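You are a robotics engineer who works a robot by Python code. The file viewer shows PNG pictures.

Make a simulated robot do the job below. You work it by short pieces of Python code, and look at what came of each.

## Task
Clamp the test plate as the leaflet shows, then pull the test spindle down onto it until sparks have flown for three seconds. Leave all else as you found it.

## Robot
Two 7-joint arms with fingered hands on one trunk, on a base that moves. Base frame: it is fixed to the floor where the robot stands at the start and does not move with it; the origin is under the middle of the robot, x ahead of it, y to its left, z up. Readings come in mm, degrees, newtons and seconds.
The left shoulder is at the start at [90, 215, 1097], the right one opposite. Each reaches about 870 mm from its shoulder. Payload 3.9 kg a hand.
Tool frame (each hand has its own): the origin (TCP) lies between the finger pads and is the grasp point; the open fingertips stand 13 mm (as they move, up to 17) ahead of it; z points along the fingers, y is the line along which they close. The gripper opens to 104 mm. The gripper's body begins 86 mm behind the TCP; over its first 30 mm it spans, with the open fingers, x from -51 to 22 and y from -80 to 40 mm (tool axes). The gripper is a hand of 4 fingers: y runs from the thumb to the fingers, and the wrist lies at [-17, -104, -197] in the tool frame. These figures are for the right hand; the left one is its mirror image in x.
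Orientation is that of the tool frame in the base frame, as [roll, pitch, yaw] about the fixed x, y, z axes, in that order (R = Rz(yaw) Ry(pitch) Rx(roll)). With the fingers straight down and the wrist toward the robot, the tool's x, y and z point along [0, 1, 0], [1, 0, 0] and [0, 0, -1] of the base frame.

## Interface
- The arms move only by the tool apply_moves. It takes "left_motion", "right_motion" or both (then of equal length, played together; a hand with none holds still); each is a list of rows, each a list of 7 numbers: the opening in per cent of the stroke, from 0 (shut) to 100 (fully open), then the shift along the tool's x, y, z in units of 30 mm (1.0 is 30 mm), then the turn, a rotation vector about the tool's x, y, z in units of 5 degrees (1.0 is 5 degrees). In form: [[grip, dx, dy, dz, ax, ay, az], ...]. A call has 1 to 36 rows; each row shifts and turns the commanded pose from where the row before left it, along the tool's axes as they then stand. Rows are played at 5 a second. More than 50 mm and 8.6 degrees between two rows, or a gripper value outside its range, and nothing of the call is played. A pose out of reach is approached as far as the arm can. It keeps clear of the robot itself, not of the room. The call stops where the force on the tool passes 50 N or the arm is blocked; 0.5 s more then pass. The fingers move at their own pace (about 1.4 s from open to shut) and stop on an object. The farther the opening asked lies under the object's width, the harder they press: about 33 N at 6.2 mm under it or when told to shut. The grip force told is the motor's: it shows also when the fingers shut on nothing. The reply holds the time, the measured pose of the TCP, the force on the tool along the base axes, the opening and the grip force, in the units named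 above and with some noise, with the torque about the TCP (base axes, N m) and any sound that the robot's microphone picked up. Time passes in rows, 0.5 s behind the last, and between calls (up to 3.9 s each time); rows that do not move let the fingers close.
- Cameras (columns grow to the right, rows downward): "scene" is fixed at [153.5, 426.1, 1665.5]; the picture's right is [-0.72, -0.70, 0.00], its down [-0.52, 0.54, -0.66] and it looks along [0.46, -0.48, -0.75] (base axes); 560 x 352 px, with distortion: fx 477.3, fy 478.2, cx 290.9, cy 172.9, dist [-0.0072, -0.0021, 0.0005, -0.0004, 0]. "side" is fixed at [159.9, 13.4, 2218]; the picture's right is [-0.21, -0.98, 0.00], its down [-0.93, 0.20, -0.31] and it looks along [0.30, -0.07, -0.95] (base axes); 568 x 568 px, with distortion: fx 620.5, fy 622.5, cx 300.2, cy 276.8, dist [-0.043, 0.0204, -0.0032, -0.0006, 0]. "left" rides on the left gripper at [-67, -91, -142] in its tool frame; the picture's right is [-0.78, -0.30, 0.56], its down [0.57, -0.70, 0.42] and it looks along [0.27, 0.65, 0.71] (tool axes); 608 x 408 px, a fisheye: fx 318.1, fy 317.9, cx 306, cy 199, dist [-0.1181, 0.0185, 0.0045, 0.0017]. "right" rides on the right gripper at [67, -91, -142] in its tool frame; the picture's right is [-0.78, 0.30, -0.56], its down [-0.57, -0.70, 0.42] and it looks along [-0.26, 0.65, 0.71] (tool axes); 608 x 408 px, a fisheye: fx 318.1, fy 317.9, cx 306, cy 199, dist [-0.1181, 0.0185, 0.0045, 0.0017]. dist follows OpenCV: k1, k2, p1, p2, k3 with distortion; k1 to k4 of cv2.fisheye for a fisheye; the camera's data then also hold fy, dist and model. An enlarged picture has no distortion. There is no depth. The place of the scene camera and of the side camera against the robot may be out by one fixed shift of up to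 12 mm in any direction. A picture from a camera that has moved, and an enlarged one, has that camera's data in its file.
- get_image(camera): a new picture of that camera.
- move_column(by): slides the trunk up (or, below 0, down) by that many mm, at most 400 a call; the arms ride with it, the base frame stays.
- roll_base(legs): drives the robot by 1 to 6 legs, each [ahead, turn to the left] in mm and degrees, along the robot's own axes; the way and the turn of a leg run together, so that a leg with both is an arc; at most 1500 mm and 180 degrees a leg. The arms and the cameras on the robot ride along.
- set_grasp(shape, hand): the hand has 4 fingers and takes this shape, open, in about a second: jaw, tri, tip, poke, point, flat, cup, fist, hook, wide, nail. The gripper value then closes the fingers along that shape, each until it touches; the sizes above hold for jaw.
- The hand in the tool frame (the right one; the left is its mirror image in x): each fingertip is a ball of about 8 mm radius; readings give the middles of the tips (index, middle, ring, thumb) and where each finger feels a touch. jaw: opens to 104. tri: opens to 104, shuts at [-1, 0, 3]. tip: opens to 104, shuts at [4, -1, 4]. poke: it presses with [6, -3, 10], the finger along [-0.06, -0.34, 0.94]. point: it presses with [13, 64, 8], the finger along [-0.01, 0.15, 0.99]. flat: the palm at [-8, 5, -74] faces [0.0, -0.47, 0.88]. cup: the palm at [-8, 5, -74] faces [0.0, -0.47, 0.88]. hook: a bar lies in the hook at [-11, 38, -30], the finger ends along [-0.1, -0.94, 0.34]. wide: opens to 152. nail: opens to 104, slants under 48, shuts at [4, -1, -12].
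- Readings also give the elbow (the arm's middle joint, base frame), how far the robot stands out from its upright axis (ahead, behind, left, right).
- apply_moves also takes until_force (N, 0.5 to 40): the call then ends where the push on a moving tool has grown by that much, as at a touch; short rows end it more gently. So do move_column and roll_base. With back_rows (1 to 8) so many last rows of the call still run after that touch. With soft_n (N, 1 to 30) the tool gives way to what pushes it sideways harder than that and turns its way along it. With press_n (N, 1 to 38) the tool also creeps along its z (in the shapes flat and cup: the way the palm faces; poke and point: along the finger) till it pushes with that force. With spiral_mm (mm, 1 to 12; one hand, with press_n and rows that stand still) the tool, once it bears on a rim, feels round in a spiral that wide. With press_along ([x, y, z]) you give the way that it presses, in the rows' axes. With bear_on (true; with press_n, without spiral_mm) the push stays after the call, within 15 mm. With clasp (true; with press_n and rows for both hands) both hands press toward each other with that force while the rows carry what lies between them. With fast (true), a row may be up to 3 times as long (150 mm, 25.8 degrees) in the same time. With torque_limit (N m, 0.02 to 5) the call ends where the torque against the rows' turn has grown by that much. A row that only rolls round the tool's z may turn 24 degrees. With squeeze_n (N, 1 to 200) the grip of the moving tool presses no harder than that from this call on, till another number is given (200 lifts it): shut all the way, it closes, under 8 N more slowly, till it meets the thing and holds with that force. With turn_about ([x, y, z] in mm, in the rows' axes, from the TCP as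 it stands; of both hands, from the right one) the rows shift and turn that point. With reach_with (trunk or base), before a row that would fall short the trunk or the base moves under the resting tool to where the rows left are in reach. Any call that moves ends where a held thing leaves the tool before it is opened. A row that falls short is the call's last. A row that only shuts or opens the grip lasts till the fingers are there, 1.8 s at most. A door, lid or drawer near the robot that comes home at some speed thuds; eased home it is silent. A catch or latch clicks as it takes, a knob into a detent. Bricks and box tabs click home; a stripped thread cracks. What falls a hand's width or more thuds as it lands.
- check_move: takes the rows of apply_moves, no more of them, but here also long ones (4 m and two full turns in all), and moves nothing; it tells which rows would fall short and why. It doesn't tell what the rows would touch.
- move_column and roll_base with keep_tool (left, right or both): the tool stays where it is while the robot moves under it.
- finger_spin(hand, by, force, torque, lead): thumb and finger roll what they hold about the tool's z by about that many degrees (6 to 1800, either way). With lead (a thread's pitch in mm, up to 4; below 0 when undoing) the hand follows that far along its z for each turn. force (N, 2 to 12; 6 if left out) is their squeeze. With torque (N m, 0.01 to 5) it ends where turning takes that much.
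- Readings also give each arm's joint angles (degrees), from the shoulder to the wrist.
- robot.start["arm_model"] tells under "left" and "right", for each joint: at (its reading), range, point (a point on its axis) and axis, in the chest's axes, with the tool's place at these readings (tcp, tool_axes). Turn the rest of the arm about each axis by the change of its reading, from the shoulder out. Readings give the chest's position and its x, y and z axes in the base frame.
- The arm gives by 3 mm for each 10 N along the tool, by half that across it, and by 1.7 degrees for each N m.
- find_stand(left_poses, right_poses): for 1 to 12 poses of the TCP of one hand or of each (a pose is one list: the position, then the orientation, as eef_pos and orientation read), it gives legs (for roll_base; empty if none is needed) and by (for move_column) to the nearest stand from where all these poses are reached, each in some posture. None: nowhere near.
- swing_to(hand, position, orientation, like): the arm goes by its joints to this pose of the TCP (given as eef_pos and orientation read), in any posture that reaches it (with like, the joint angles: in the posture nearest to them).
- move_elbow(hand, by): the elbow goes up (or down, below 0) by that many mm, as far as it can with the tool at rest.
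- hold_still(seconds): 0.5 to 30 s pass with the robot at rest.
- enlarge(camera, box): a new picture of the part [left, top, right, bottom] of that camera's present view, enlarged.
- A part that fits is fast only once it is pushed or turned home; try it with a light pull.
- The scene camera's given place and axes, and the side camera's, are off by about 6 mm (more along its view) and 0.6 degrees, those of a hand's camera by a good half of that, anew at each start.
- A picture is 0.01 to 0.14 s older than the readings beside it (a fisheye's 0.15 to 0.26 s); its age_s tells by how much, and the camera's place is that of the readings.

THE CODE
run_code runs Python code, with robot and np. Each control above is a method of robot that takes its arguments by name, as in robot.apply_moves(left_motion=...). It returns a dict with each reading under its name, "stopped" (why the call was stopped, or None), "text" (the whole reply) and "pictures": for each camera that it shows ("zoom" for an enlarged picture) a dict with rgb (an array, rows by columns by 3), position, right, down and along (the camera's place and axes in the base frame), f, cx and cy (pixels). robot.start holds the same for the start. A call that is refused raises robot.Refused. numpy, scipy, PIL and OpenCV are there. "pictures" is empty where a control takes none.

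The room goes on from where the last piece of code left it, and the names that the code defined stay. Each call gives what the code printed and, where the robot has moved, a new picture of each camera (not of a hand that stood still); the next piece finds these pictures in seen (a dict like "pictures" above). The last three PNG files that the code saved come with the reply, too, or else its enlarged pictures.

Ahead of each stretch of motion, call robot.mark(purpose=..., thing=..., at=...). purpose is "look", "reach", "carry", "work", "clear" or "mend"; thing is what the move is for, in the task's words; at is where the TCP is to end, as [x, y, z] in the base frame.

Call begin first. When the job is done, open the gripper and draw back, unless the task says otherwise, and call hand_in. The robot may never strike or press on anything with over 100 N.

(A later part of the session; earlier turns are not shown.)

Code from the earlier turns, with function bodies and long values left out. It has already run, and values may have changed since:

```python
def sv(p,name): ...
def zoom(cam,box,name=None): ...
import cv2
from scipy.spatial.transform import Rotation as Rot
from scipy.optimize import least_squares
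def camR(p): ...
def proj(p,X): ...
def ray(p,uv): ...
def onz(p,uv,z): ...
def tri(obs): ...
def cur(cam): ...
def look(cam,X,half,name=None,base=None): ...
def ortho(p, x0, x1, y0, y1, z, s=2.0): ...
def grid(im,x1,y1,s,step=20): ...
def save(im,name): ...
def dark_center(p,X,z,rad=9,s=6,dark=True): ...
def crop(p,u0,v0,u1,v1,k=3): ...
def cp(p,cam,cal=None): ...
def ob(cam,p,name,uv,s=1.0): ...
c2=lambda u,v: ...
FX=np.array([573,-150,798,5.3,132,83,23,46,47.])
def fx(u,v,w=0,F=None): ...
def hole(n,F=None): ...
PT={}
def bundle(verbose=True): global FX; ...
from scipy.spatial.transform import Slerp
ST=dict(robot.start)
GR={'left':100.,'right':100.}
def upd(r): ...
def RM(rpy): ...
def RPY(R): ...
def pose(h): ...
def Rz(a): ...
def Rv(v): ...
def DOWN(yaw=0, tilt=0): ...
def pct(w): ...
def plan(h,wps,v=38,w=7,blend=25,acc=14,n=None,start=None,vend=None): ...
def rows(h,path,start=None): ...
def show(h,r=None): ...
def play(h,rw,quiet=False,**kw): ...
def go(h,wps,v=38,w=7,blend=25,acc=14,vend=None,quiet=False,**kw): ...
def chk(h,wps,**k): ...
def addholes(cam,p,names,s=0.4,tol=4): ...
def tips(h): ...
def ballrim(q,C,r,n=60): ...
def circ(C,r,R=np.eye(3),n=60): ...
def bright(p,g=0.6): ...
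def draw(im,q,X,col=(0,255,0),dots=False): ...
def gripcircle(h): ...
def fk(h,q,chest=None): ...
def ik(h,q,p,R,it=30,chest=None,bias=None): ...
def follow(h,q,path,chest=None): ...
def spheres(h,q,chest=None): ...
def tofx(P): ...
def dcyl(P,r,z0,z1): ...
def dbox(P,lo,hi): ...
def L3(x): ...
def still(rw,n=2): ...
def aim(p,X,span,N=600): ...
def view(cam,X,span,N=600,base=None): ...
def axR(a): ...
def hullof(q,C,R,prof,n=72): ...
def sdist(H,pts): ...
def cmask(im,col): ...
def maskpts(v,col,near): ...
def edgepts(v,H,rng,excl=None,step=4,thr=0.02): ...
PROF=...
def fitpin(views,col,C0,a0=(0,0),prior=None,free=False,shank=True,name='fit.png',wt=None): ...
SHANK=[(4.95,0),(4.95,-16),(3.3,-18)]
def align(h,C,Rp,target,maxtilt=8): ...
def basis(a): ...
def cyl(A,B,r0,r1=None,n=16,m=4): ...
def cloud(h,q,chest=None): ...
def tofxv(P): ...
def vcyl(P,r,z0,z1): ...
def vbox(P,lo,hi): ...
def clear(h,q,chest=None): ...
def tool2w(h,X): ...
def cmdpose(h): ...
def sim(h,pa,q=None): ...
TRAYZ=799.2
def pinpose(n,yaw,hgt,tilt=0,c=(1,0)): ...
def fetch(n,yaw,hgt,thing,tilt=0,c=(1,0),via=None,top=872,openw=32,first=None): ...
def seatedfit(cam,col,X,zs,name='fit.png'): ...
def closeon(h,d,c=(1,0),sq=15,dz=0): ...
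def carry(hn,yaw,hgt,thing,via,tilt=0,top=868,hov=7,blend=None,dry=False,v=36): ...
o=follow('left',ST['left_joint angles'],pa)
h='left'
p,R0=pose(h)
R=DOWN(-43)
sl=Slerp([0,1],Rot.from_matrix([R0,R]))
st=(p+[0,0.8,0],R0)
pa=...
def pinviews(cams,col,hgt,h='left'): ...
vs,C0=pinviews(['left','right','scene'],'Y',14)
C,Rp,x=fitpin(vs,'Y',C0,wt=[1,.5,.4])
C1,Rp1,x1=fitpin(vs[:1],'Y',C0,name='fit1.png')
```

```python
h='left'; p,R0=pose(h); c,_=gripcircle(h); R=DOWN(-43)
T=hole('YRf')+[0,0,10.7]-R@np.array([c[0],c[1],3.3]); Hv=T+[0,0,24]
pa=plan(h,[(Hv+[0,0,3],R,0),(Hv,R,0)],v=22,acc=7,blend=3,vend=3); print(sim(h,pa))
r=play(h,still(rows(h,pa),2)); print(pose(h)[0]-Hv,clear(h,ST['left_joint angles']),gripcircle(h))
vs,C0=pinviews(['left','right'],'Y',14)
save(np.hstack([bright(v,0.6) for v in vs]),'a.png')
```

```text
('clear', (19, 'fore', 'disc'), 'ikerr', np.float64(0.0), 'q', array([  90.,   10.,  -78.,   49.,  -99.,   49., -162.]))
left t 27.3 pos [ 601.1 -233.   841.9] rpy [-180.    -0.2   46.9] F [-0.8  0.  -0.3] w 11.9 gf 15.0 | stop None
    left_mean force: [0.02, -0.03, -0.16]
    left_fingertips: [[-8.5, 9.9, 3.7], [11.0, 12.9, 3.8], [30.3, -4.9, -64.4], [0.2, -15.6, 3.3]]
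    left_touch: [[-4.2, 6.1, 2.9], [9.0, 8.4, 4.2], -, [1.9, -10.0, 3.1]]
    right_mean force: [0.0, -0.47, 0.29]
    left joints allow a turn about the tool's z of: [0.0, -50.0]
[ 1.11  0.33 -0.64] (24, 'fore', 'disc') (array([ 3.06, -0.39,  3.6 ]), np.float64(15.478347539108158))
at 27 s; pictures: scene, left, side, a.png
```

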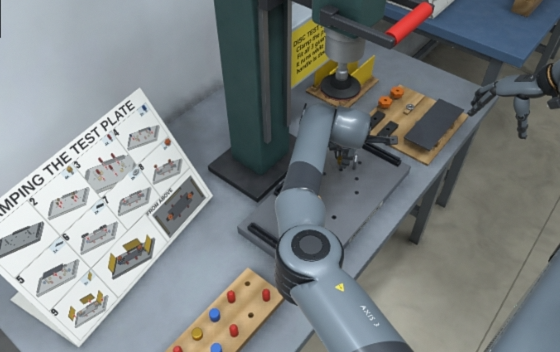

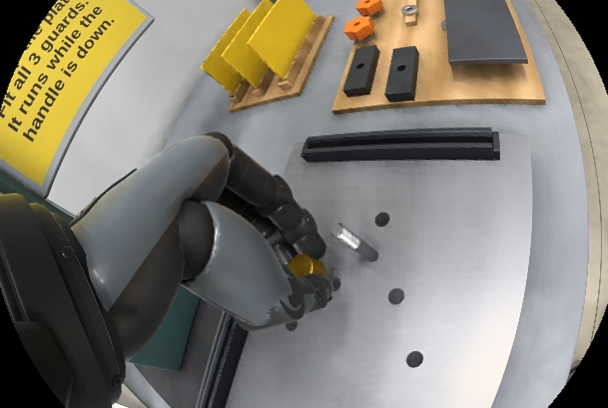

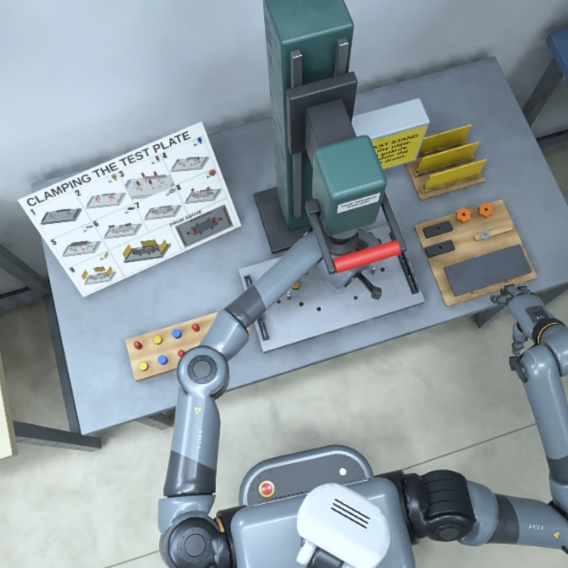

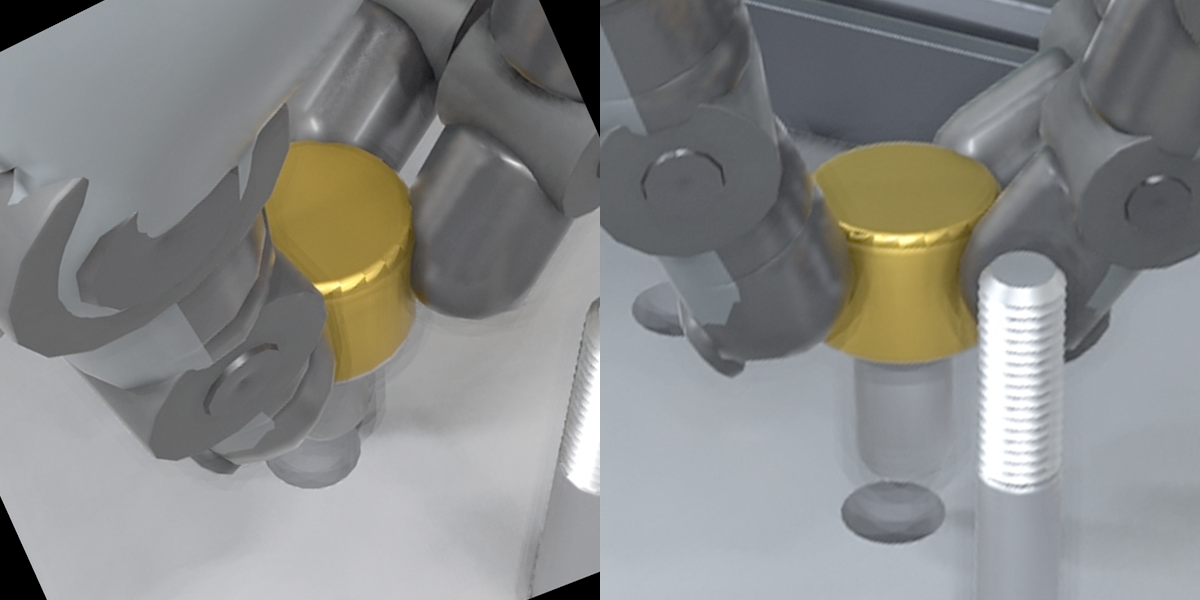

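```python
za=zoom('left',[270,200,450,380]); addholes('left',za,['BR','YRn','RRn'],0.6,tol=6)
# parts on the right tray seen from the left camera
ZT=zoom('left',[320,0,540,120],'z1.png'); ZG=zoom('left',[190,0,350,120],'z2.png'); ZS=zoom('left',[290,110,510,190],'z3.png')
r=bundle()
```

```text
left BR [-1.33 -0.6   0.  ] 10.7 True
left YRn [-1.37 -0.77  0.  ] 10.7 True
left RRn [-1.31 -0.93  0.  ] 10.7 True
scene [ 5.26  2.94 -0.41  0.53  0.46 -0.15] +- [2.92 2.84 2.46 0.15 0.15 0.11]
side [ 3.8   4.31 -7.67 -0.06 -0.1   0.15] +- [4.14 4.24 2.04 0.16 0.16 0.08]
left [ 0.02 -2.96 -1.36  0.24  0.16 -0.19] +- [0.58 0.57 0.52 0.08 0.09 0.07]
right [ 3.4   2.52 -6.07  0.06 -0.47  0.38] +- [1.07 1.01 0.97 0.13 0.11 0.1 ]
FX [ 570.13 -151.24  804.48    5.31  131.37   82.23   23.07   46.14   46.97] +- [0.51 0.46 0.61 0.08 0.19 0.12 0.06 0.08 0.08]
cost 50.347256162645856 373
at 27 s; pictures: z1.png, z2.png, z3.png
```

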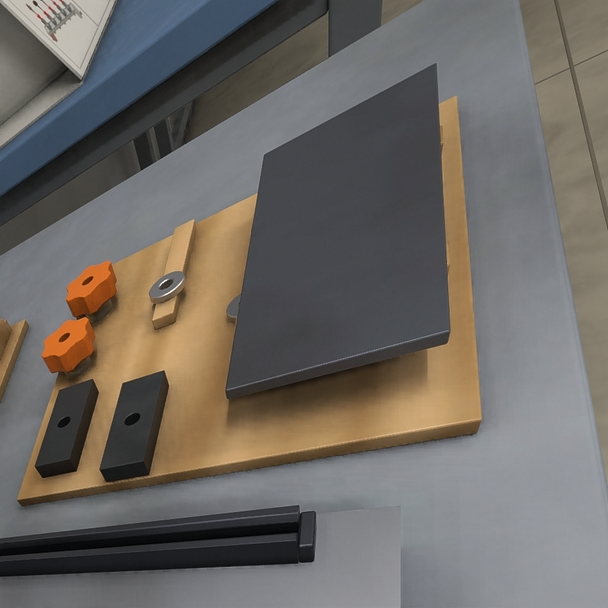

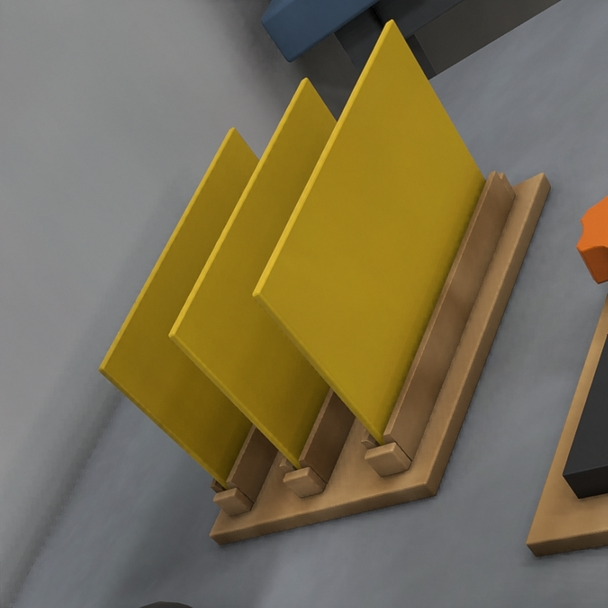

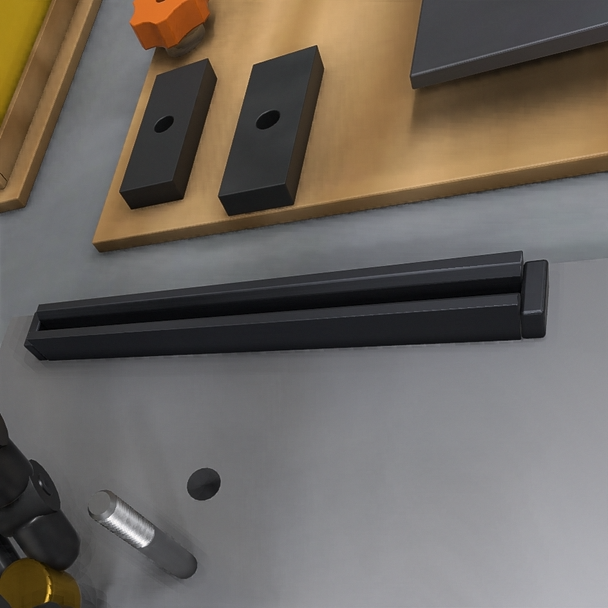

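```python
for n,uv in {'sA':(63.5,422),'sB':(131.5,419),'kA':(63.5,338),'kB':(87,281),'wA':(166,285),'pFL':(227,391),'pNL':(450,332),'pNR':(437,64),'pFR':(264,155),'TFL':(17,500),'TNL':(482,420)}.items(): ob('left',ZT,n,uv,1.0)
for n,uv in {'g1L':(256,294),'g1R':(391,20),'g2L':(172,334),'g2R':(305,79),'g3L':(101,371),'g3R':(233,128)}.items(): ob('left',ZG,n,uv,1.5)
r=bundle()
def fitpin(views,col,C0,a0=(0,0),prior=None,shank=True,name='fit.png',wt=None,offs=0.6,tp=2.0,R0=22):
    nv=len(views); x=np.r_[C0,a0,np.zeros(2*nv)]
    MP=[maskpts(v,col,np.array(C0)+[0,0,PROF[col][0][1]/2]) for v in views]; EP=[np.zeros((0,2))]*nv
    wt=wt or [1]*nv; hp=PROF[col]; sp=SHANK
    for it,(sc,rng,tpp) in enumerate([(8,0,.3),(3,0,.3),(4,R0,1),(2,10,tp),(1.5,5,tp)]):
        C,R=x[:3],axR(np.radians(x[3:5]))
        if rng and shank:
            EP=[]
            for i,v in enumerate(views):
                o=x[5+2*i:7+2*i]; Hh=hullof(v,C,R,hp)+o; EP.append(edgepts(v,hullof(v,C,R,sp)+o,rng,lambda p:sdist(Hh,p[None])[0]<rng+6))
        def res(x):
            C,R=x[:3],axR(np.radians(x[3:5])); out=[]
            for i,(v,m,e,w) in enumerate(zip(views,MP,EP,wt)):
                o=x[5+2*i:7+2*i]
                if len(m):
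                    d=sdist(hullof(v,C,R,hp)+o,m)+0.5; out.append(w*0.35*d/np.sqrt(1+(d/np.where(d>0,2*sc,sc))**2))
                if len(e):
                    d=sdist(hullof(v,C,R,sp)+o,e); out.append(w*0.35*d/np.sqrt(1+(d/sc)**2))
                out.append(o/10/(offs if i else 0.02))
            out.append(x[3:5]/tpp); out.append((x[:3]-C0)/[3,3,2])
            if prior: out.append(prior(C,R))
            return np.concatenate(out)
        x=least_squares(res,x,x_scale=np.r_[1,1,1,2,2,[10]*2*nv]).x
    C,R=x[:3],axR(np.radians(x[3:5])); ims=[]
    for i,(v,m,e) in enumerate(zip(views,MP,EP)):
        im=bright(v,0.6)
        for pr in(hp,sp): cv2.polylines(im,[np.round((hullof(v,C,R,pr)+x[5+2*i:7+2*i])*16).astype(np.int32)],True,(0,255,0),1,cv2.LINE_AA,4)
        for u in np.vstack([m,e]): cv2.circle(im,(int(round(u[0])),int(round(u[1]))),1,(255,0,255),-1)
        if HOLE is not None: draw(im,v,circ(HOLE,5.25,n=30),(255,0,0),True)
        ims.append(im[20:590,110:490])
    if name: save(np.hstack(ims),name)
    return C,R,x
HOLE=hole('YRf')
vs,C0=pinviews(['left','right','scene'],'Y',14)
C,Rp,x=fitpin(vs,'Y',C0,wt=[1,.8,.5]); print(C-C0,x,'tip-hole',C-18*Rp[:,2]-HOLE)
```

```text
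scene [ 5.47  1.88 -1.3   0.48  0.45 -0.16] +- [2.47 2.56 2.37 0.13 0.13 0.1 ]
side [ 4.13  4.21 -7.81 -0.07 -0.11  0.16] +- [3.99 3.96 2.03 0.15 0.15 0.08]
left [-0.2  -3.11 -1.29  0.2   0.22 -0.17] +- [0.56 0.55 0.51 0.07 0.08 0.07]
right [ 2.77  2.74 -6.23  0.11 -0.39  0.4 ] +- [0.99 0.95 0.93 0.12 0.1  0.1 ]
FX [ 570.04 -151.21  804.62    5.3   131.33   82.22   23.06   46.13   46.95] +- [0.5  0.46 0.61 0.08 0.19 0.12 0.06 0.08 0.08]
cost 61.83549013601791 409
[-1.48 -1.    0.65] [ 601.44 -231.49  828.56    3.06    2.58   -0.     -0.02   -5.56   11.53    5.02   -0.21] tip-hole [-0.12 -1.35  5.98]
at 27 s; pictures: fit.png
```

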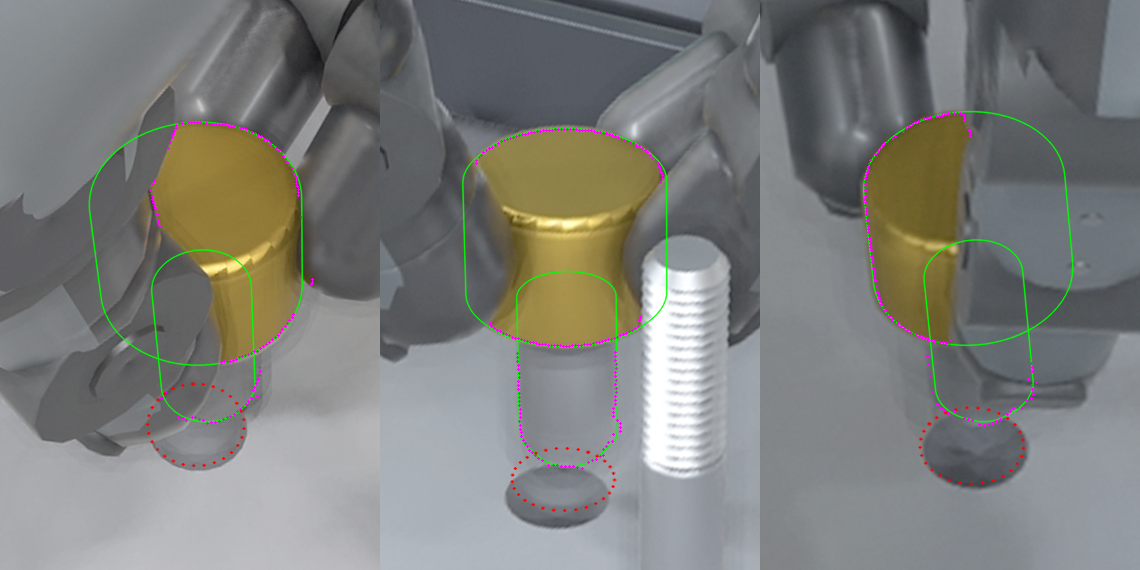

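```python
def insert(C,Rp,H,k=0.85,over=3.0,uf=10,dry=False,depth=0):
    h='left'; a=Rp[:,2]*[k,k,1]; Rk=axR(a[:2]/a[2]); tip=C-18*Rp[:,2]; Ck=tip+18*Rk[:,2]
    T,RT=align(h,Ck,Rk,H); gap=tip[2]-H[2]
    pa=plan(h,[(T+[0,0,18+min(gap-1,3)],RT,0),(T-[0,0,over-depth],RT,0)],v=4.6,w=1.6,acc=3,blend=1.5); print(len(pa),sim(h,pa))
    if dry: return
    r=play(h,rows(h,pa),until_force=uf); print('seat err',pose(h)[0]-T,clear(h,ST['left_joint angles'])); return T,RT
T,RT=insert(C,Rp,HOLE)
v=view('right',HOLE+[0,0,7],80); save(bright(v,0.6),'a.png')
```

```text
8 ('clear', (22, 'fore', 'disc'), 'ikerr', np.float64(0.0), 'q', array([  90.,    8.,  -81.,   49., -103.,   47., -159.]))
left t 29.4 pos [ 599.4 -233.2  818. ] rpy [179.8  -3.3  46.9] F [-1.2 -0.6  3.1] w 12.5 gf 14.6 | stop None
    left_fingertips: [[-7.5, 9.6, 3.1], [11.0, 12.9, 3.8], [30.3, -4.9, -64.4], [1.8, -16.2, 1.5]]
    left_touch: [[-4.9, 5.8, 3.4], [9.7, 8.6, 4.2], -, [2.0, -11.7, 4.5]]
    left joints allow a turn about the tool's z of: [0.0, -50.0]
seat err [-0.4  -0.36  0.14] (41, 'fore', 'disc')
at 29 s; pictures: scene, left, side, a.png
```

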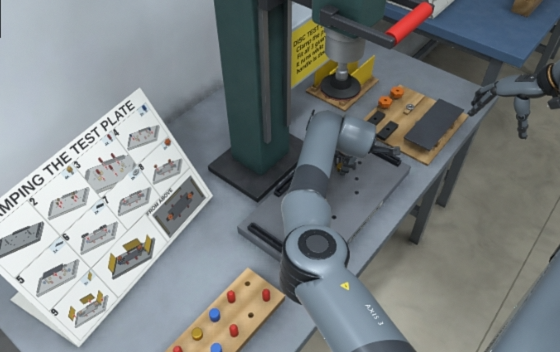

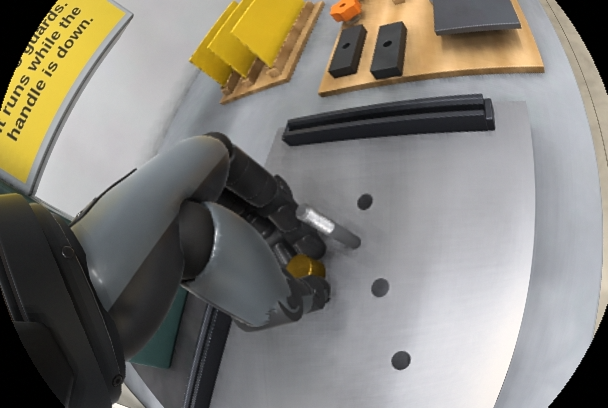

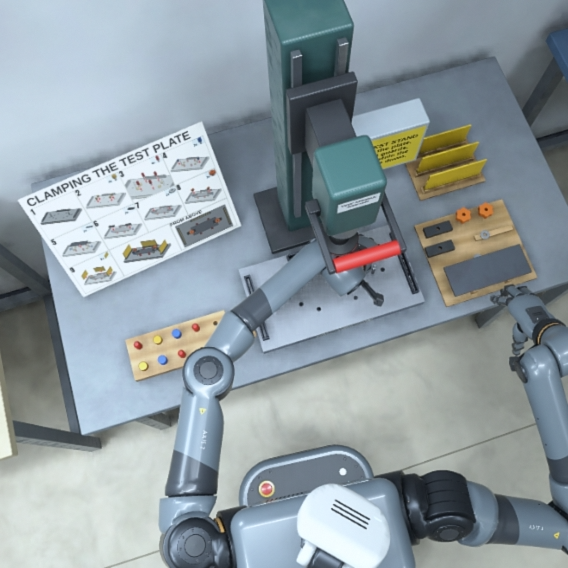

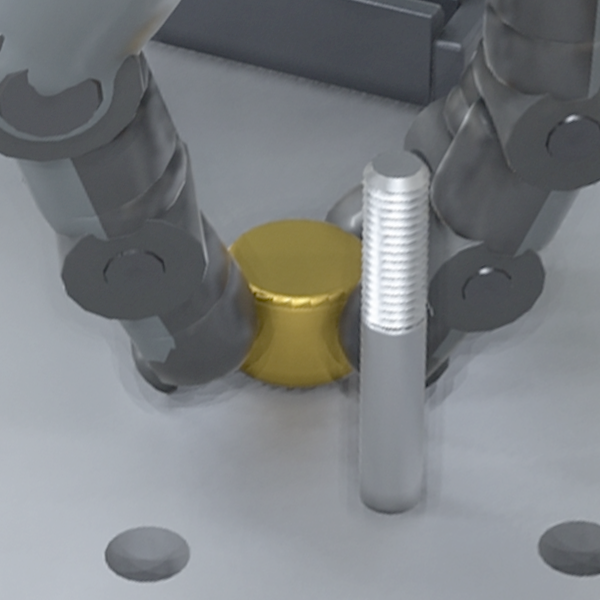

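```python
def fetch(n,yaw,hgt,thing,via,tilt=0,c=(1.5,0),top=868,openw=31,relw=None,rise=18,dry=False):
    h='left'; st=cmdpose(h); p,R0=st; T,R=pinpose(n,yaw,hgt,tilt,c); g=pct(openw); g1=pct(relw or openw)
    sl=Slerp([0,1],Rot.from_matrix([R0,R])); pm=pose(h)[0]
    wps=[(pm+[0,0,rise],R0,g1)]+[(fx(u,v_,z-FX[2]),sl(f).as_matrix(),g1 if i==0 else g) for i,(u,v_,z,f) in enumerate(via)]+[([T[0],T[1],top],R,g),(T+[0,0,12],R,g),(T+[0,0,0.3],R,g)]
    g0=GR[h]; GR[h]=g1
    pa=plan(h,wps,v=38,acc=9,blend=[5]+[28]*len(via)+[18,3],start=st,vend=3); print(len(pa),sim(h,pa)); GR[h]=g0
    rw=[[g1,0,0,0,0,0,0]]+rows(h,pa,start=st)
    if dry: print(robot.check_move(left_motion=rw)['text'][:300]); return pa
    robot.mark(purpose='reach',thing=thing,at=L3(T))
    r=play(h,still(rw,1)); p,R=pose(h); d=R.T@(np.array([PT[n][0],PT[n][1],TRAYZ+hgt-3.3])-p); print('pin in tool',d)
    return d
via=[(30,-28,842,0),(-20,-68,858,0.1),(-150,-80,868,0.4)]
pa=fetch('n4',45,14.3,'yellow support pin',via,dry=True)
T=hole('YRn')
for yaw in [25,30,35]:
    print(yaw,chk('left',[(T+[-10,0,40],DOWN(yaw),0),(T+[0,0,14],None,0)])['text'][:200])
```

```text
22 ('clear', (20, 'fore', 'disc'), 'ikerr', np.float64(0.0), 'q', array([  85.,   94.,  -96.,  125., -123.,   74.,  -77.]))
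every row is in reach
left fingertips at the last pose, as now bent (base frame): [[483.0, 314.0, 807.0], [472.0, 330.0, 806.0], [446.0, 331.0, 874.0], [459.0, 302.0, 808.0]]
25 left hand would fall short: row 13 (row 13: the arm would meet the robot's body; short by 6.0 mm and 0.0 degrees; another posture of the arm reaches the last pose; with reach_with the robot looks for 
30 left hand would fall short: row 12, 13 (row 12: the arm would meet the robot's body; short by 12.0 mm and 3.0 degrees; the last pose is in reach with the trunk moved by -50.0 mm; with reach_with the r
35 left hand would fall short: row 12, 13, 14 (row 12: the arm would meet the robot's body; short by 4.0 mm and 7.0 degrees; no clear posture reaches the last pose from here; it does with the base 100.0
at 29 s; pictures: scene, side
```

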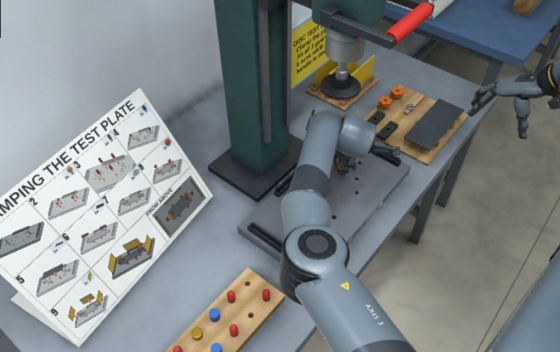

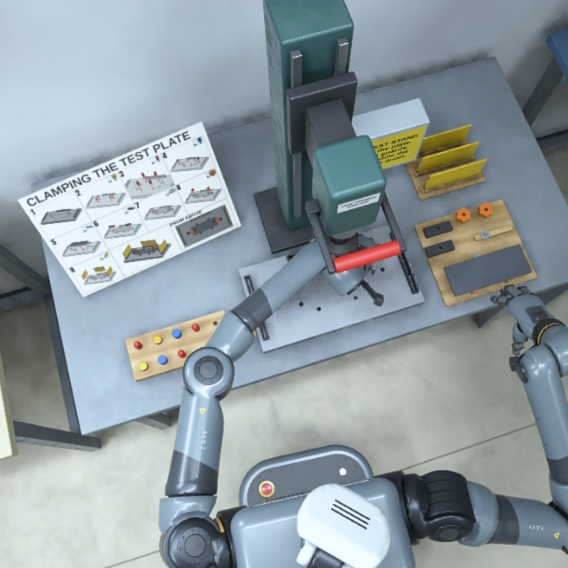

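```python
h='left'; st=cmdpose(h); p,R0=st; T,R=pinpose('n4',45,14.3,0,(1.5,0)); g=pct(31)
sl=Slerp([0,1],Rot.from_matrix([R0,R])); GR[h]=g
wps=[(pose(h)[0]+[0,0,18],R0,g)]+[(fx(u,v_,z-FX[2]),sl(f).as_matrix(),g) for u,v_,z,f in [(30,-28,842,0),(-20,-68,858,0.1),(-150,-80,885,0.4)]]+[([T[0],T[1],922],R,g)]
pa=plan(h,wps,v=38,acc=9,blend=[5,28,28,28],start=st); print(len(pa),sim(h,pa))
robot.mark(purpose='reach',thing='yellow support pin',at=L3(T))
r=play(h,[[g,0,0,0,0,0,0]]+rows(h,pa,start=st),quiet=True); show(h)
r=upd(robot.move_column(by=-70)); show(h,r); print(ST['chest position'],ST['right_eef_pos'],T)
z=zoom('left',[250,195,430,375],'z1.png')
```

```text
20 ('clear', (20, 'fore', 'disc'), 'ikerr', np.float64(0.0), 'q', array([  95.,  102.,  -88.,  126., -110.,   83.,  -89.]))
left t 36.0 pos [470.1 312.5 919.4] rpy [-179.9    0.1  135. ] F [ 0.3 -0.4  0.7] w 31.5 gf 0.0 | stop None
left t 37.4 pos [471.5 314.  849.3] rpy [-180.     0.1  135. ] F [ 0.6 -0.6 -0.4] w 31.5 gf 0.1 | stop None
    left_fingertips: [[-9.7, 23.2, 3.5], [10.8, 22.8, 3.7], [29.6, -7.5, -53.7], [0.2, -24.4, 2.2]]
[-0.2, 0.4, 1003.0] [369.5, -481.3, 877.6] [472.06 313.73 813.5 ]
at 37 s; pictures: scene, right, left, side, z1.png
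```

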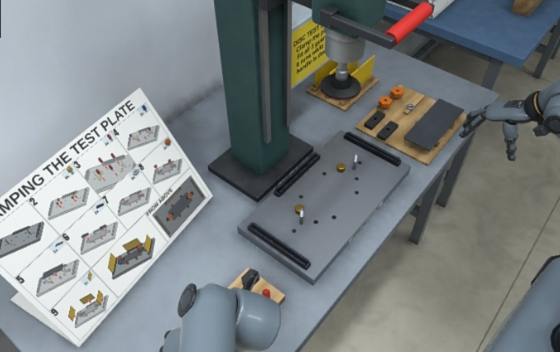

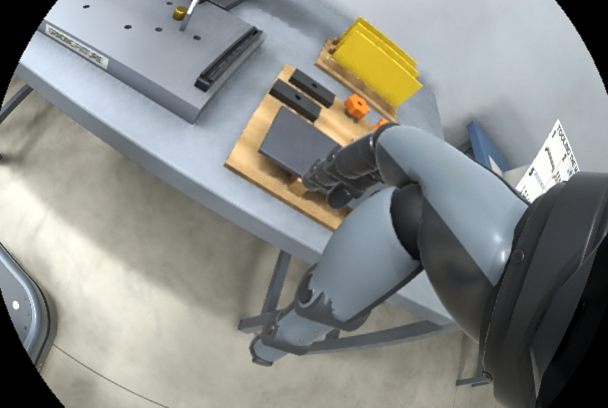

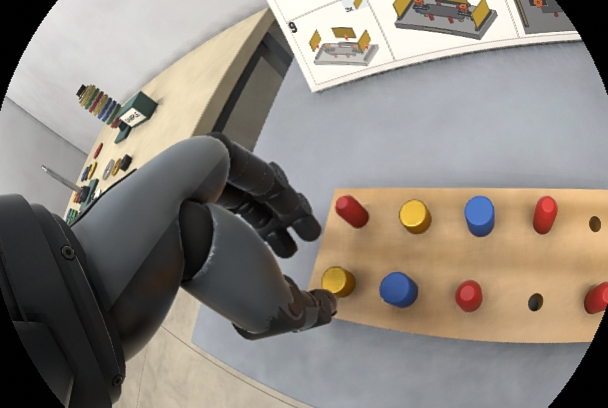

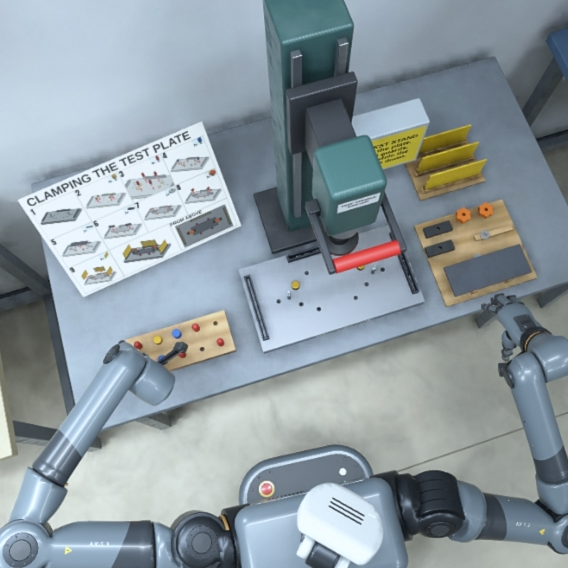

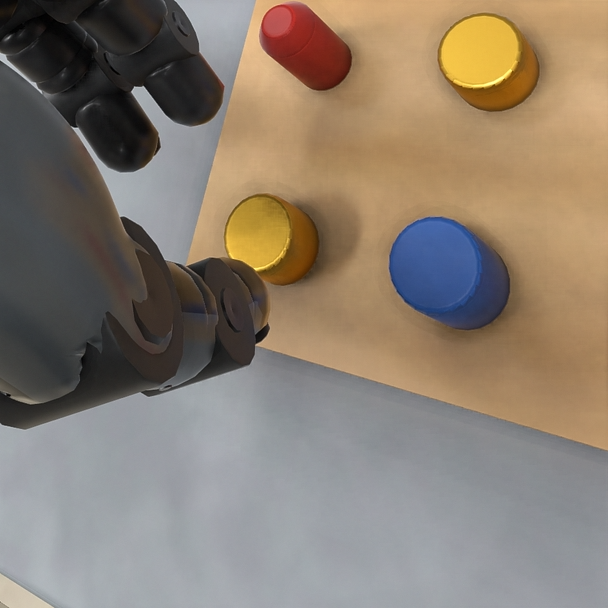

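```python
COL={'f0':'Y','f1':'R','f2':'B','f3':'Y','f4':'R','n0':'R','n1':'Y','n2':'R','n3':'B','n4':'Y'}
zz=zoom('left',[310,170,608,340]); q=cp(zz,'left'); im=bright(zz,0.9)
for n in COL:
    rt,ht=PROF[COL[n]][0]; draw(im,q,circ(PT[n],rt,n=24),(0,255,0),True)
    print(n,PT[n])
save(im,'a.png')
```

```text
f0 [538.19 135.82 812.25]
f1 [533.67 181.05 828.09]
f2 [529.33 228.21 818.53]
f3 [524.93 273.8  812.51]
f4 [520.42 318.98 827.51]
n0 [488.2  130.77 827.84]
n1 [483.61 177.32 812.28]
n2 [479.62 222.69 827.47]
n3 [475.13 268.23 819.64]
n4 [471.   314.79 812.75]
at 37 s; pictures: a.png
```

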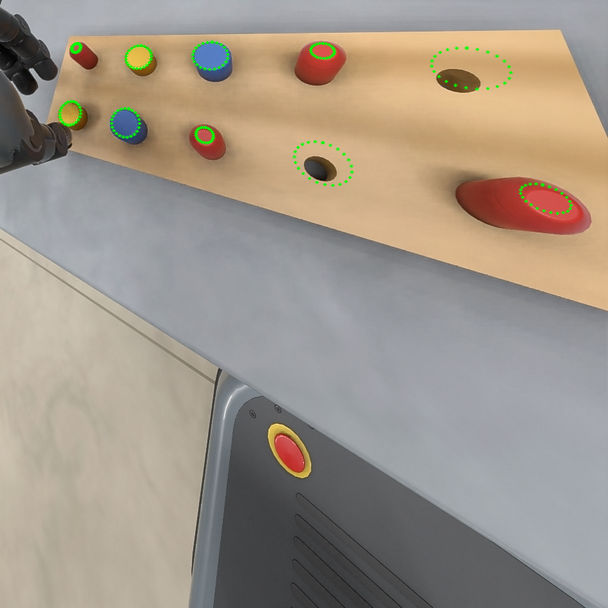

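```python
def closeon(h,d,c=(1.3,-0.5),sq=15,dz=0,n=3):
    e=np.array([d[0]-c[0],d[1]-c[1],dz]); e[:2]*=(np.abs(e[:2])>0.6)
    rw=[[0,*(e/30),0,0,0]]+[[0,0,0,0,0,0,0]]*n
    r=play(h,rw,squeeze_n=sq); print(gripcircle(h)); return r
r=go('left',[(T+[0,0,0.3],R,None)],v=16,acc=6,vend=3)
p,Rr=pose('left'); d=Rr.T@(np.array([PT['n4'][0],PT['n4'][1],TRAYZ+14.3])-p); print(d)
if 'left_touch' not in r['text'] and np.abs(d[:2]).max()<4.5:
    r=closeon('left',d,dz=np.clip(d[2],-1,1))
```

```text
left t 38.6 pos [472.8 312.2 812.4] rpy [-179.9    0.2  134.9] F [0.8 0.1 0. ] w 31.4 gf 0.2 | stop None
    left_fingertips: [[-9.7, 23.2, 3.5], [10.8, 22.8, 3.7], [29.6, -7.5, -53.7], [0.2, -24.4, 2.2]]
    left joints allow a turn about the tool's z of: [60.0, -290.0]
[ 3.1   0.55 -1.11]
left t 39.9 pos [470.7 315.2 814.7] rpy [-179.9    0.2  134.9] F [-0.3  1.3  0.6] w 12.9 gf 14.6 | stop None
    left_mean force: [-0.16, -0.11, 0.11]
    left_fingertips: [[-8.3, 14.5, 3.5], [10.5, 10.3, 3.9], [30.0, -6.9, -55.4], [0.5, -17.0, 3.4]]
    left_touch: [[-5.0, 8.5, 4.1], [6.8, 4.9, 4.0], -, [-0.2, -11.0, 3.2]]
    right_mean force: [-0.1, -0.35, 0.1]
    left joints allow a turn about the tool's z of: [50.0, -290.0]
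(array([-1.82, -0.67,  3.6 ]), np.float64(16.495096714498587))
at 40 s; pictures: scene, left, side
```

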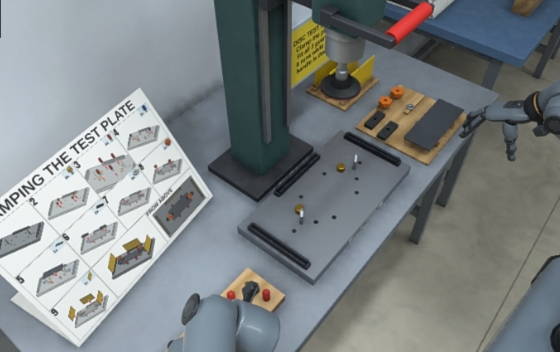

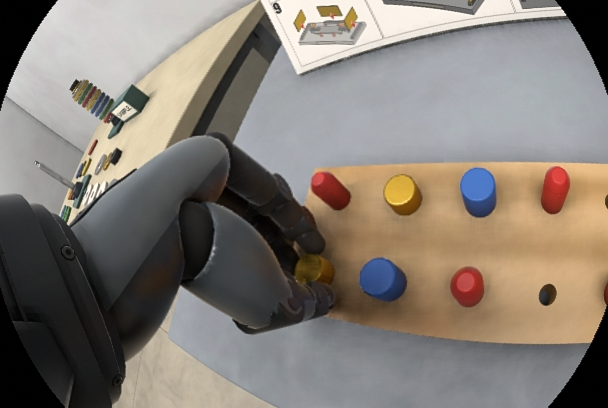

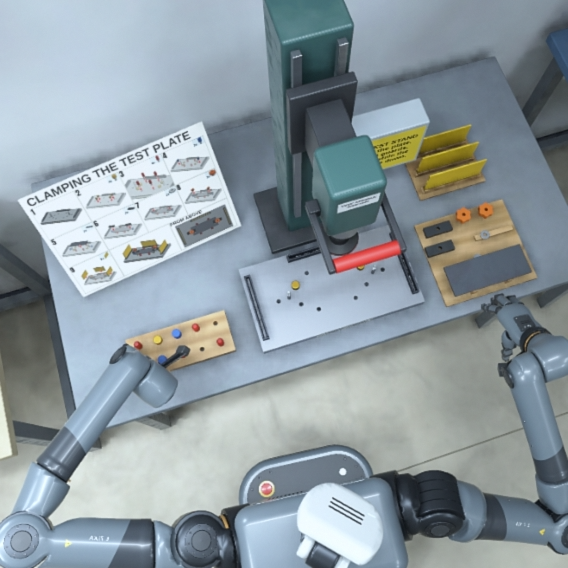

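```python
CMD={h:pose(h) for h in ['left','right']}
def integ(st,rw):
    p,R=st
    for r_ in rw: p=p+R@np.array(r_[1:4])*30; R=R@Rv(np.array(r_[4:7])*5)
    return p,R
_plan,_rows=plan,rows
def plan(h,wps,v=38,w=7,blend=25,acc=14,n=None,start=None,vend=None): return _plan(h,wps,v,w,blend,acc,n,start or CMD[h],vend)
def rows(h,path,start=None): return _rows(h,path,start or CMD[h])
def track(h,rw,r,special=False):
    F=np.array(ST[h+'_wrist_force'])
    if r['stopped'] or special: CMD[h]=cmdpose(h); return
    p,R=integ(CMD[h],rw); pm,Rm=pose(h)
    if np.linalg.norm(pm-p)>8: CMD[h]=cmdpose(h); print('  (far from command)',pm-p); return
    if np.linalg.norm(F)<2.5:
        p=p+0.3*(pm-p); R=R@Rot.from_rotvec(0.3*Rot.from_matrix(R.T@Rm).as_rotvec()).as_matrix()
    CMD[h]=(p,R)
def play(h,rw,quiet=False,**kw):
    r=upd(robot.apply_moves(**{h+'_motion':rw},**kw)); GR[h]=rw[-1][0]
    track(h,rw,r,any(k in kw for k in('press_n','soft_n')))
    if not quiet: show(h,r); print('    meas-cmd',pose(h)[0]-CMD[h][0])
    return r
def carry(hn,yaw,hgt,thing,via,tilt=0,top=868,hov=6,dry=False,v=36,last=3):
    h='left'; p,R0=CMD[h]; c,_=gripcircle(h); R=DOWN(yaw)@Rv([0,tilt,0])
    ct=np.array([c[0]-0.3,c[1]+0.5,3.3]); T=hole(hn)+[0,0,hgt-3.3]-R@ct; Hv=T+[0,0,18+hov]
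    sl=Slerp([0,1],Rot.from_matrix([R0,R]))
    wps=[(p+[0,0,22],R0,0),([p[0],p[1],top],R0,0)]+[(fx(u,v_,z-FX[2]),sl(f).as_matrix(),0) for u,v_,z,f in via]+[(Hv+[0,0,last],R,0),(Hv,R,0)]
    pa=plan(h,wps,v=v,acc=8,blend=[0,25]+[30]*len(via)+[last*0.8],vend=3); print(len(pa),sim(h,pa))
    if dry: print(robot.check_move(left_motion=rows(h,pa)+rows(h,[(T,R,0)],start=(Hv,R)))['text'][:300]); return pa
    robot.mark(purpose='carry',thing=thing,at=L3(T))
    r=play(h,still(rows(h,pa),2)); print('hover err',pose(h)[0]-Hv,gripcircle(h),clear(h,ST['left_joint angles'])); return T,R
via=[(-150,-80,868,0.5),(30,-75,860,1),(62,-45,852,1)]
for yaw in [25,30]: pa=carry('YRn',yaw,15.5,'yellow support pin',via,dry=True)
```

```text
22 ('clear', (38, 'fore', 'disc'), 'ikerr', np.float64(0.0), 'q', array([ 109.,   -6.,  -80.,   39., -110.,   90.,  -89.]))
left hand would fall short: row 21 (row 21: the arm would meet the robot's body; short by 4.0 mm and 0.0 degrees; another posture of the arm reaches the last pose; with reach_with the robot looks for a place from which the rows are in reach)
left fingertips at the last pose, as now bent (base frame)
22 ('clear', (40, 'fore', 'disc'), 'ikerr', np.float64(0.0), 'q', array([ 110.,   -9.,  -80.,   33., -110.,   92.,  -87.]))
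left hand would fall short: row 21 (row 21: the arm would meet the robot's body; short by 14.0 mm and 0.0 degrees; another posture of the arm reaches the last pose; with reach_with the robot looks for a place from which the rows are in reach)
left fingertips at the last pose, as now bent (base frame
at 40 s; pictures: scene, side
```

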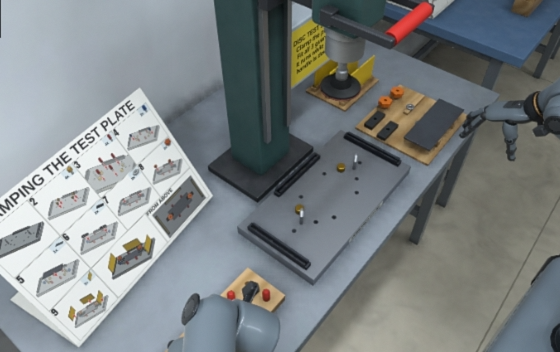

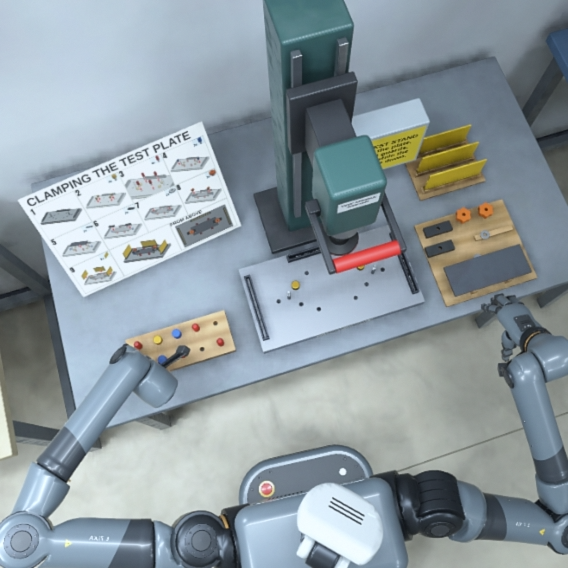

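```python
import io,contextlib
pa=carry('YRn',18,15.5,'yellow support pin',via,dry=True)
ok='every row' in robot.check_move(left_motion=rows('left',pa))['text']
if ok:
    T,R=carry('YRn',18,15.5,'yellow support pin',via)
    HOLE=hole('YRn'); vs,C0=pinviews(['left','right','scene'],'Y',15.5)
    C,Rp,x=fitpin(vs,'Y',C0,wt=[1,.8,.5]); print(C-C0,x,'tip-hole',C-18*Rp[:,2]-HOLE)
```

```text
22 ('clear', (34, 'fore', 'disc'), 'ikerr', np.float64(0.0), 'q', array([ 108.,   -2.,  -80.,   45., -111.,   86.,  -93.]))
every row is in reach
left fingertips at the last pose, as now bent (base frame): [[572.0, -236.0, 814.0], [563.0, -219.0, 814.0], [541.0, -207.0, 873.0], [540.0, -238.0, 815.0]]
22 ('clear', (34, 'fore', 'disc'), 'ikerr', np.float64(0.0), 'q', array([ 108.,   -2.,  -80.,   45., -111.,   86.,  -93.]))
left t 44.9 pos [ 557.9 -233.9  841. ] rpy [-179.9   -0.1  108.3] F [-0.5  0.3  0.1] w 11.6 gf 14.9 | stop None
    left_mean force: [-0.09, 0.27, -0.61]
    left_fingertips: [[-8.3, 14.5, 3.5], [11.0, 9.2, 2.9], [30.0, -3.5, -64.4], [0.1, -14.5, 1.2]]
    left_touch: [[-5.5, 9.7, 4.3], [5.4, 7.4, 5.1], -, [0.7, -9.2, 3.4]]
    right_mean force: [0.08, -0.04, 0.0]
    left joints allow a turn about the tool's z of: [70.0, 0.0]
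    meas-cmd [ 2.6  -0.53 -2.19]
hover err [ 3.72 -0.76 -3.12] (array([-1.71,  0.69,  2.53]), np.float64(15.29897501267691)) (32, 'fore', 'disc')
[-2.45  1.2   0.87] [ 556.64 -234.1   826.36    2.09   -0.51   -0.      0.01   -0.87   -9.18   -0.      0.  ] tip-hole [1.31 1.26 3.75]
at 45 s; pictures: scene, left, side, fit.png
```

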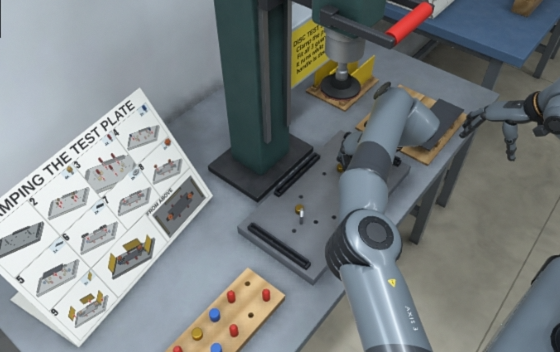

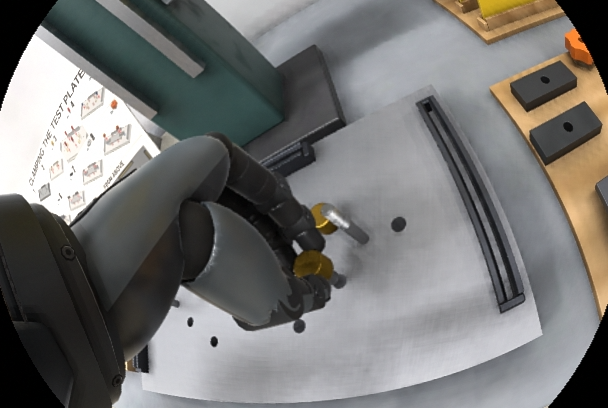

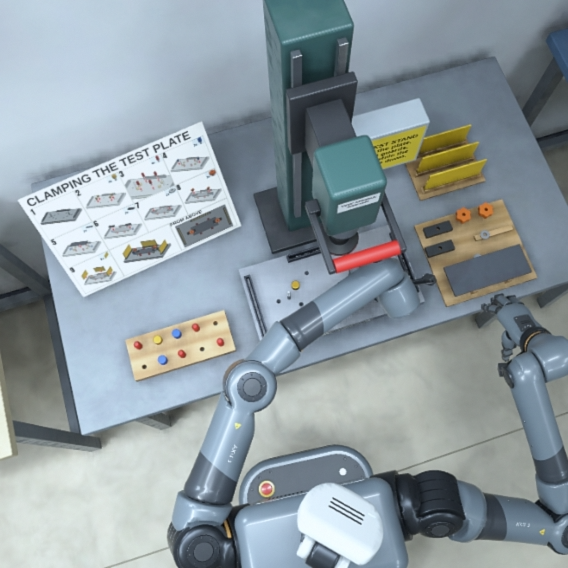

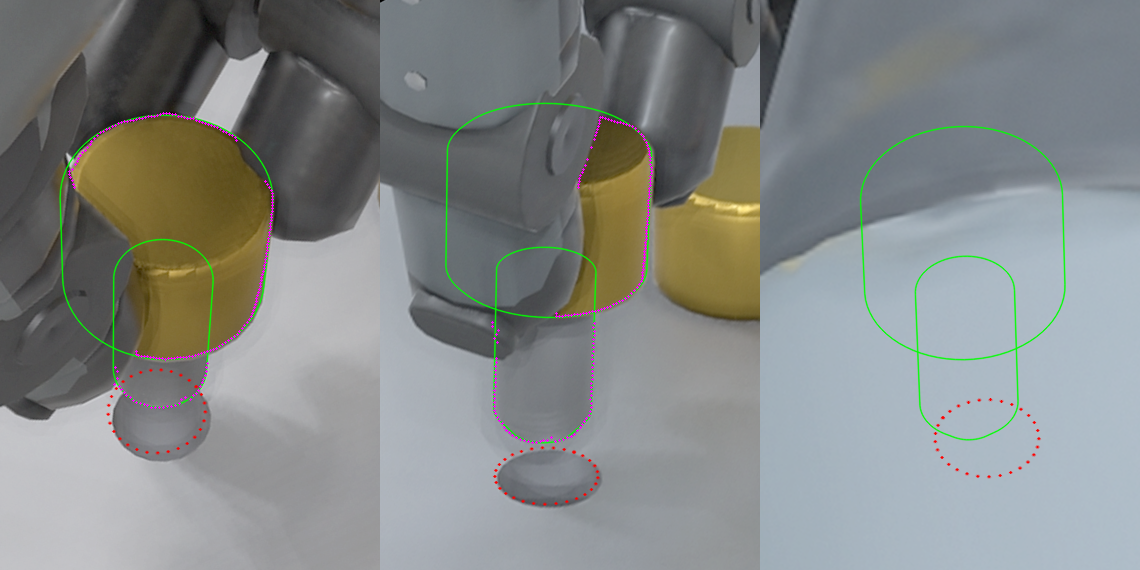

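```python
def rebase(h,k=0.85):
    p,R=CMD[h]; pm,Rm=pose(h); CMD[h]=(p+k*(pm-p),R@Rot.from_rotvec(k*Rot.from_matrix(R.T@Rm).as_rotvec()).as_matrix())
rebase('left')
T,RT=insert(C+[-0.25,-0.25,0.6],Rp,HOLE,k=0.7)
v=view('right',HOLE+[0,0,7],80); save(bright(v,0.6),'a.png')
```

```text
7 ('clear', (37, 'fore', 'disc'), 'ikerr', np.float64(0.0), 'q', array([ 107.,   -3.,  -83.,   45., -111.,   84.,  -90.]))
left t 46.8 pos [ 556.  -233.8  817.9] rpy [178.8   0.8 108.3] F [0.2 0.  3.1] w 11.9 gf 14.6 | stop None
    left_fingertips: [[-8.3, 14.5, 3.5], [11.1, 9.7, 3.0], [30.0, -3.5, -64.4], [1.4, -15.0, 1.7]]
    left_touch: [[-6.4, 8.6, 3.9], [6.7, 6.9, 3.1], -, [0.1, -9.0, 2.5]]
    left joints allow a turn about the tool's z of: [70.0, 0.0]
    meas-cmd [-0.02  0.91  2.21]
seat err [-0.02  0.91 -0.79] (51, 'fore', 'disc')
at 47 s; pictures: scene, left, side, a.png
```

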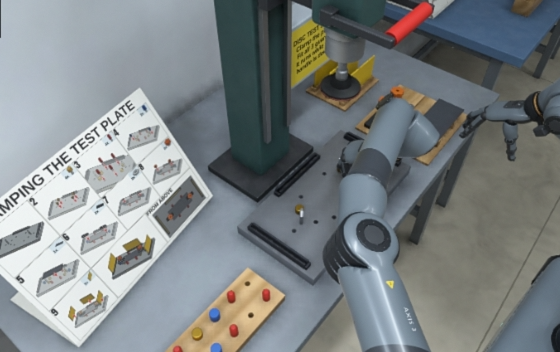

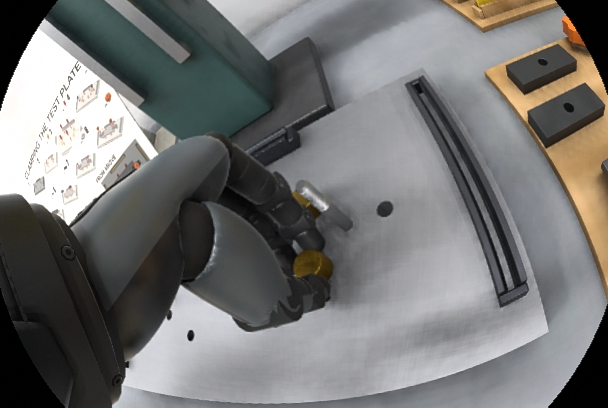

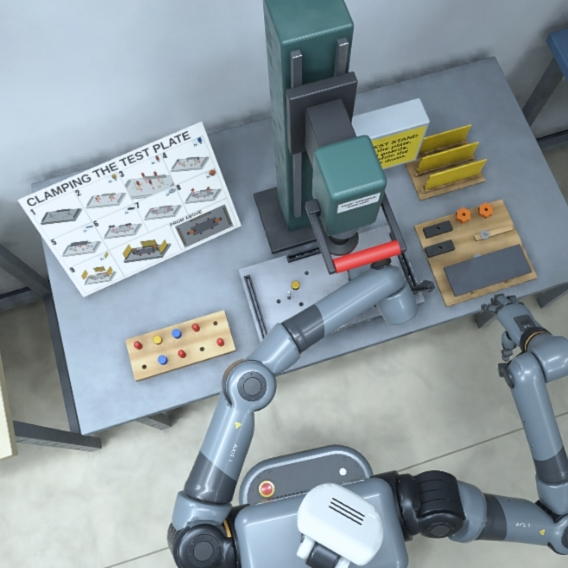

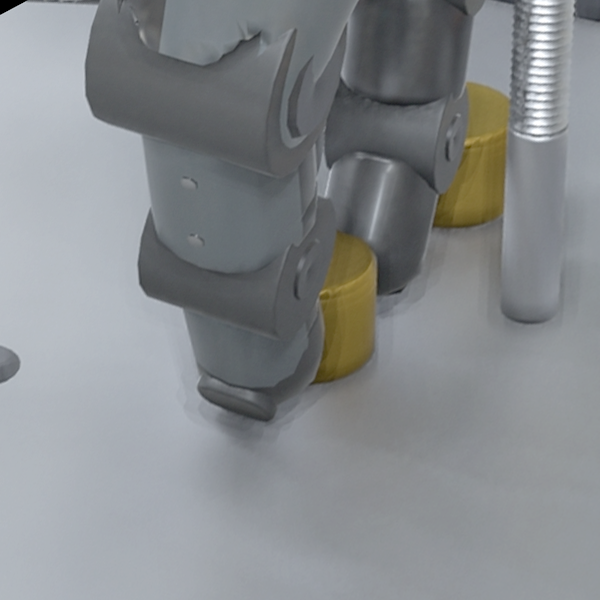

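```python
H=hole('YLn')
for yaw,tilt in [(-55,5),(-60,8),(-65,8),(-68,10),(-72,12)]:
    R=DOWN(yaw)@Rv([0,tilt,0]); T=H+[0,0,11]-R@np.array([0,0,3.3]); T3,R3=pinpose('f3',0,14.3,tilt)
    wps=[(fx(0,-70,60),DOWN(10),0),(T3+[0,0,55],R3,0),(T3,R3,0),(T3+[0,0,60],R3,0),(fx(-170,-40,85),R,0),(T+[0,0,70],R,0),(T,R,0)]
    pa=plan('left',wps,v=48,w=8.4,acc=30); o=follow('left',ST['left_joint angles'],pa)
    print(yaw,tilt,len(pa),'stud top in tool',R.T@(fx(-105,0,50.5)-T),'j7',round(o[-1][0][6]),robot.check_move(left_motion=rows('left',pa))['text'][:130].replace('\n',' '))
```

```text
-55 5 25 stud top in tool [ 34.64  -8.37 -33.32] j7 -168 left hand would fall short: row 21 (row 21: joint 7 at its end (1 is at the shoulder); short by 10.0 mm and 2.0 degrees; another p
-60 8 25 stud top in tool [ 35.67 -11.06 -31.57] j7 -172 left hand would fall short: row 21 (row 21: joint 7 at its end (1 is at the shoulder); short by 25.0 mm and 7.0 degrees; another p
-65 8 26 stud top in tool [ 34.6  -13.68 -31.73] j7 -172 left hand would fall short: row 21, 22 (row 21: joint 7 at its end (1 is at the shoulder); short by 31.0 mm and 8.0 degrees; anoth
-68 10 26 stud top in tool [ 35.06 -15.2  -30.63] j7 -172 left hand would fall short: row 20, 21, 22, 23 (row 20: joint 7 at its end (1 is at the shoulder); short by 6.0 mm and 2.0 degrees
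-72 12 27 stud top in tool [ 35.12 -17.16 -29.62] j7 -172 left hand would fall short: row 21, 22, 23 (row 21: joint 7 at its end (1 is at the shoulder); short by 25.0 mm and 7.0 degrees; a
at 47 s; pictures: scene, side
```

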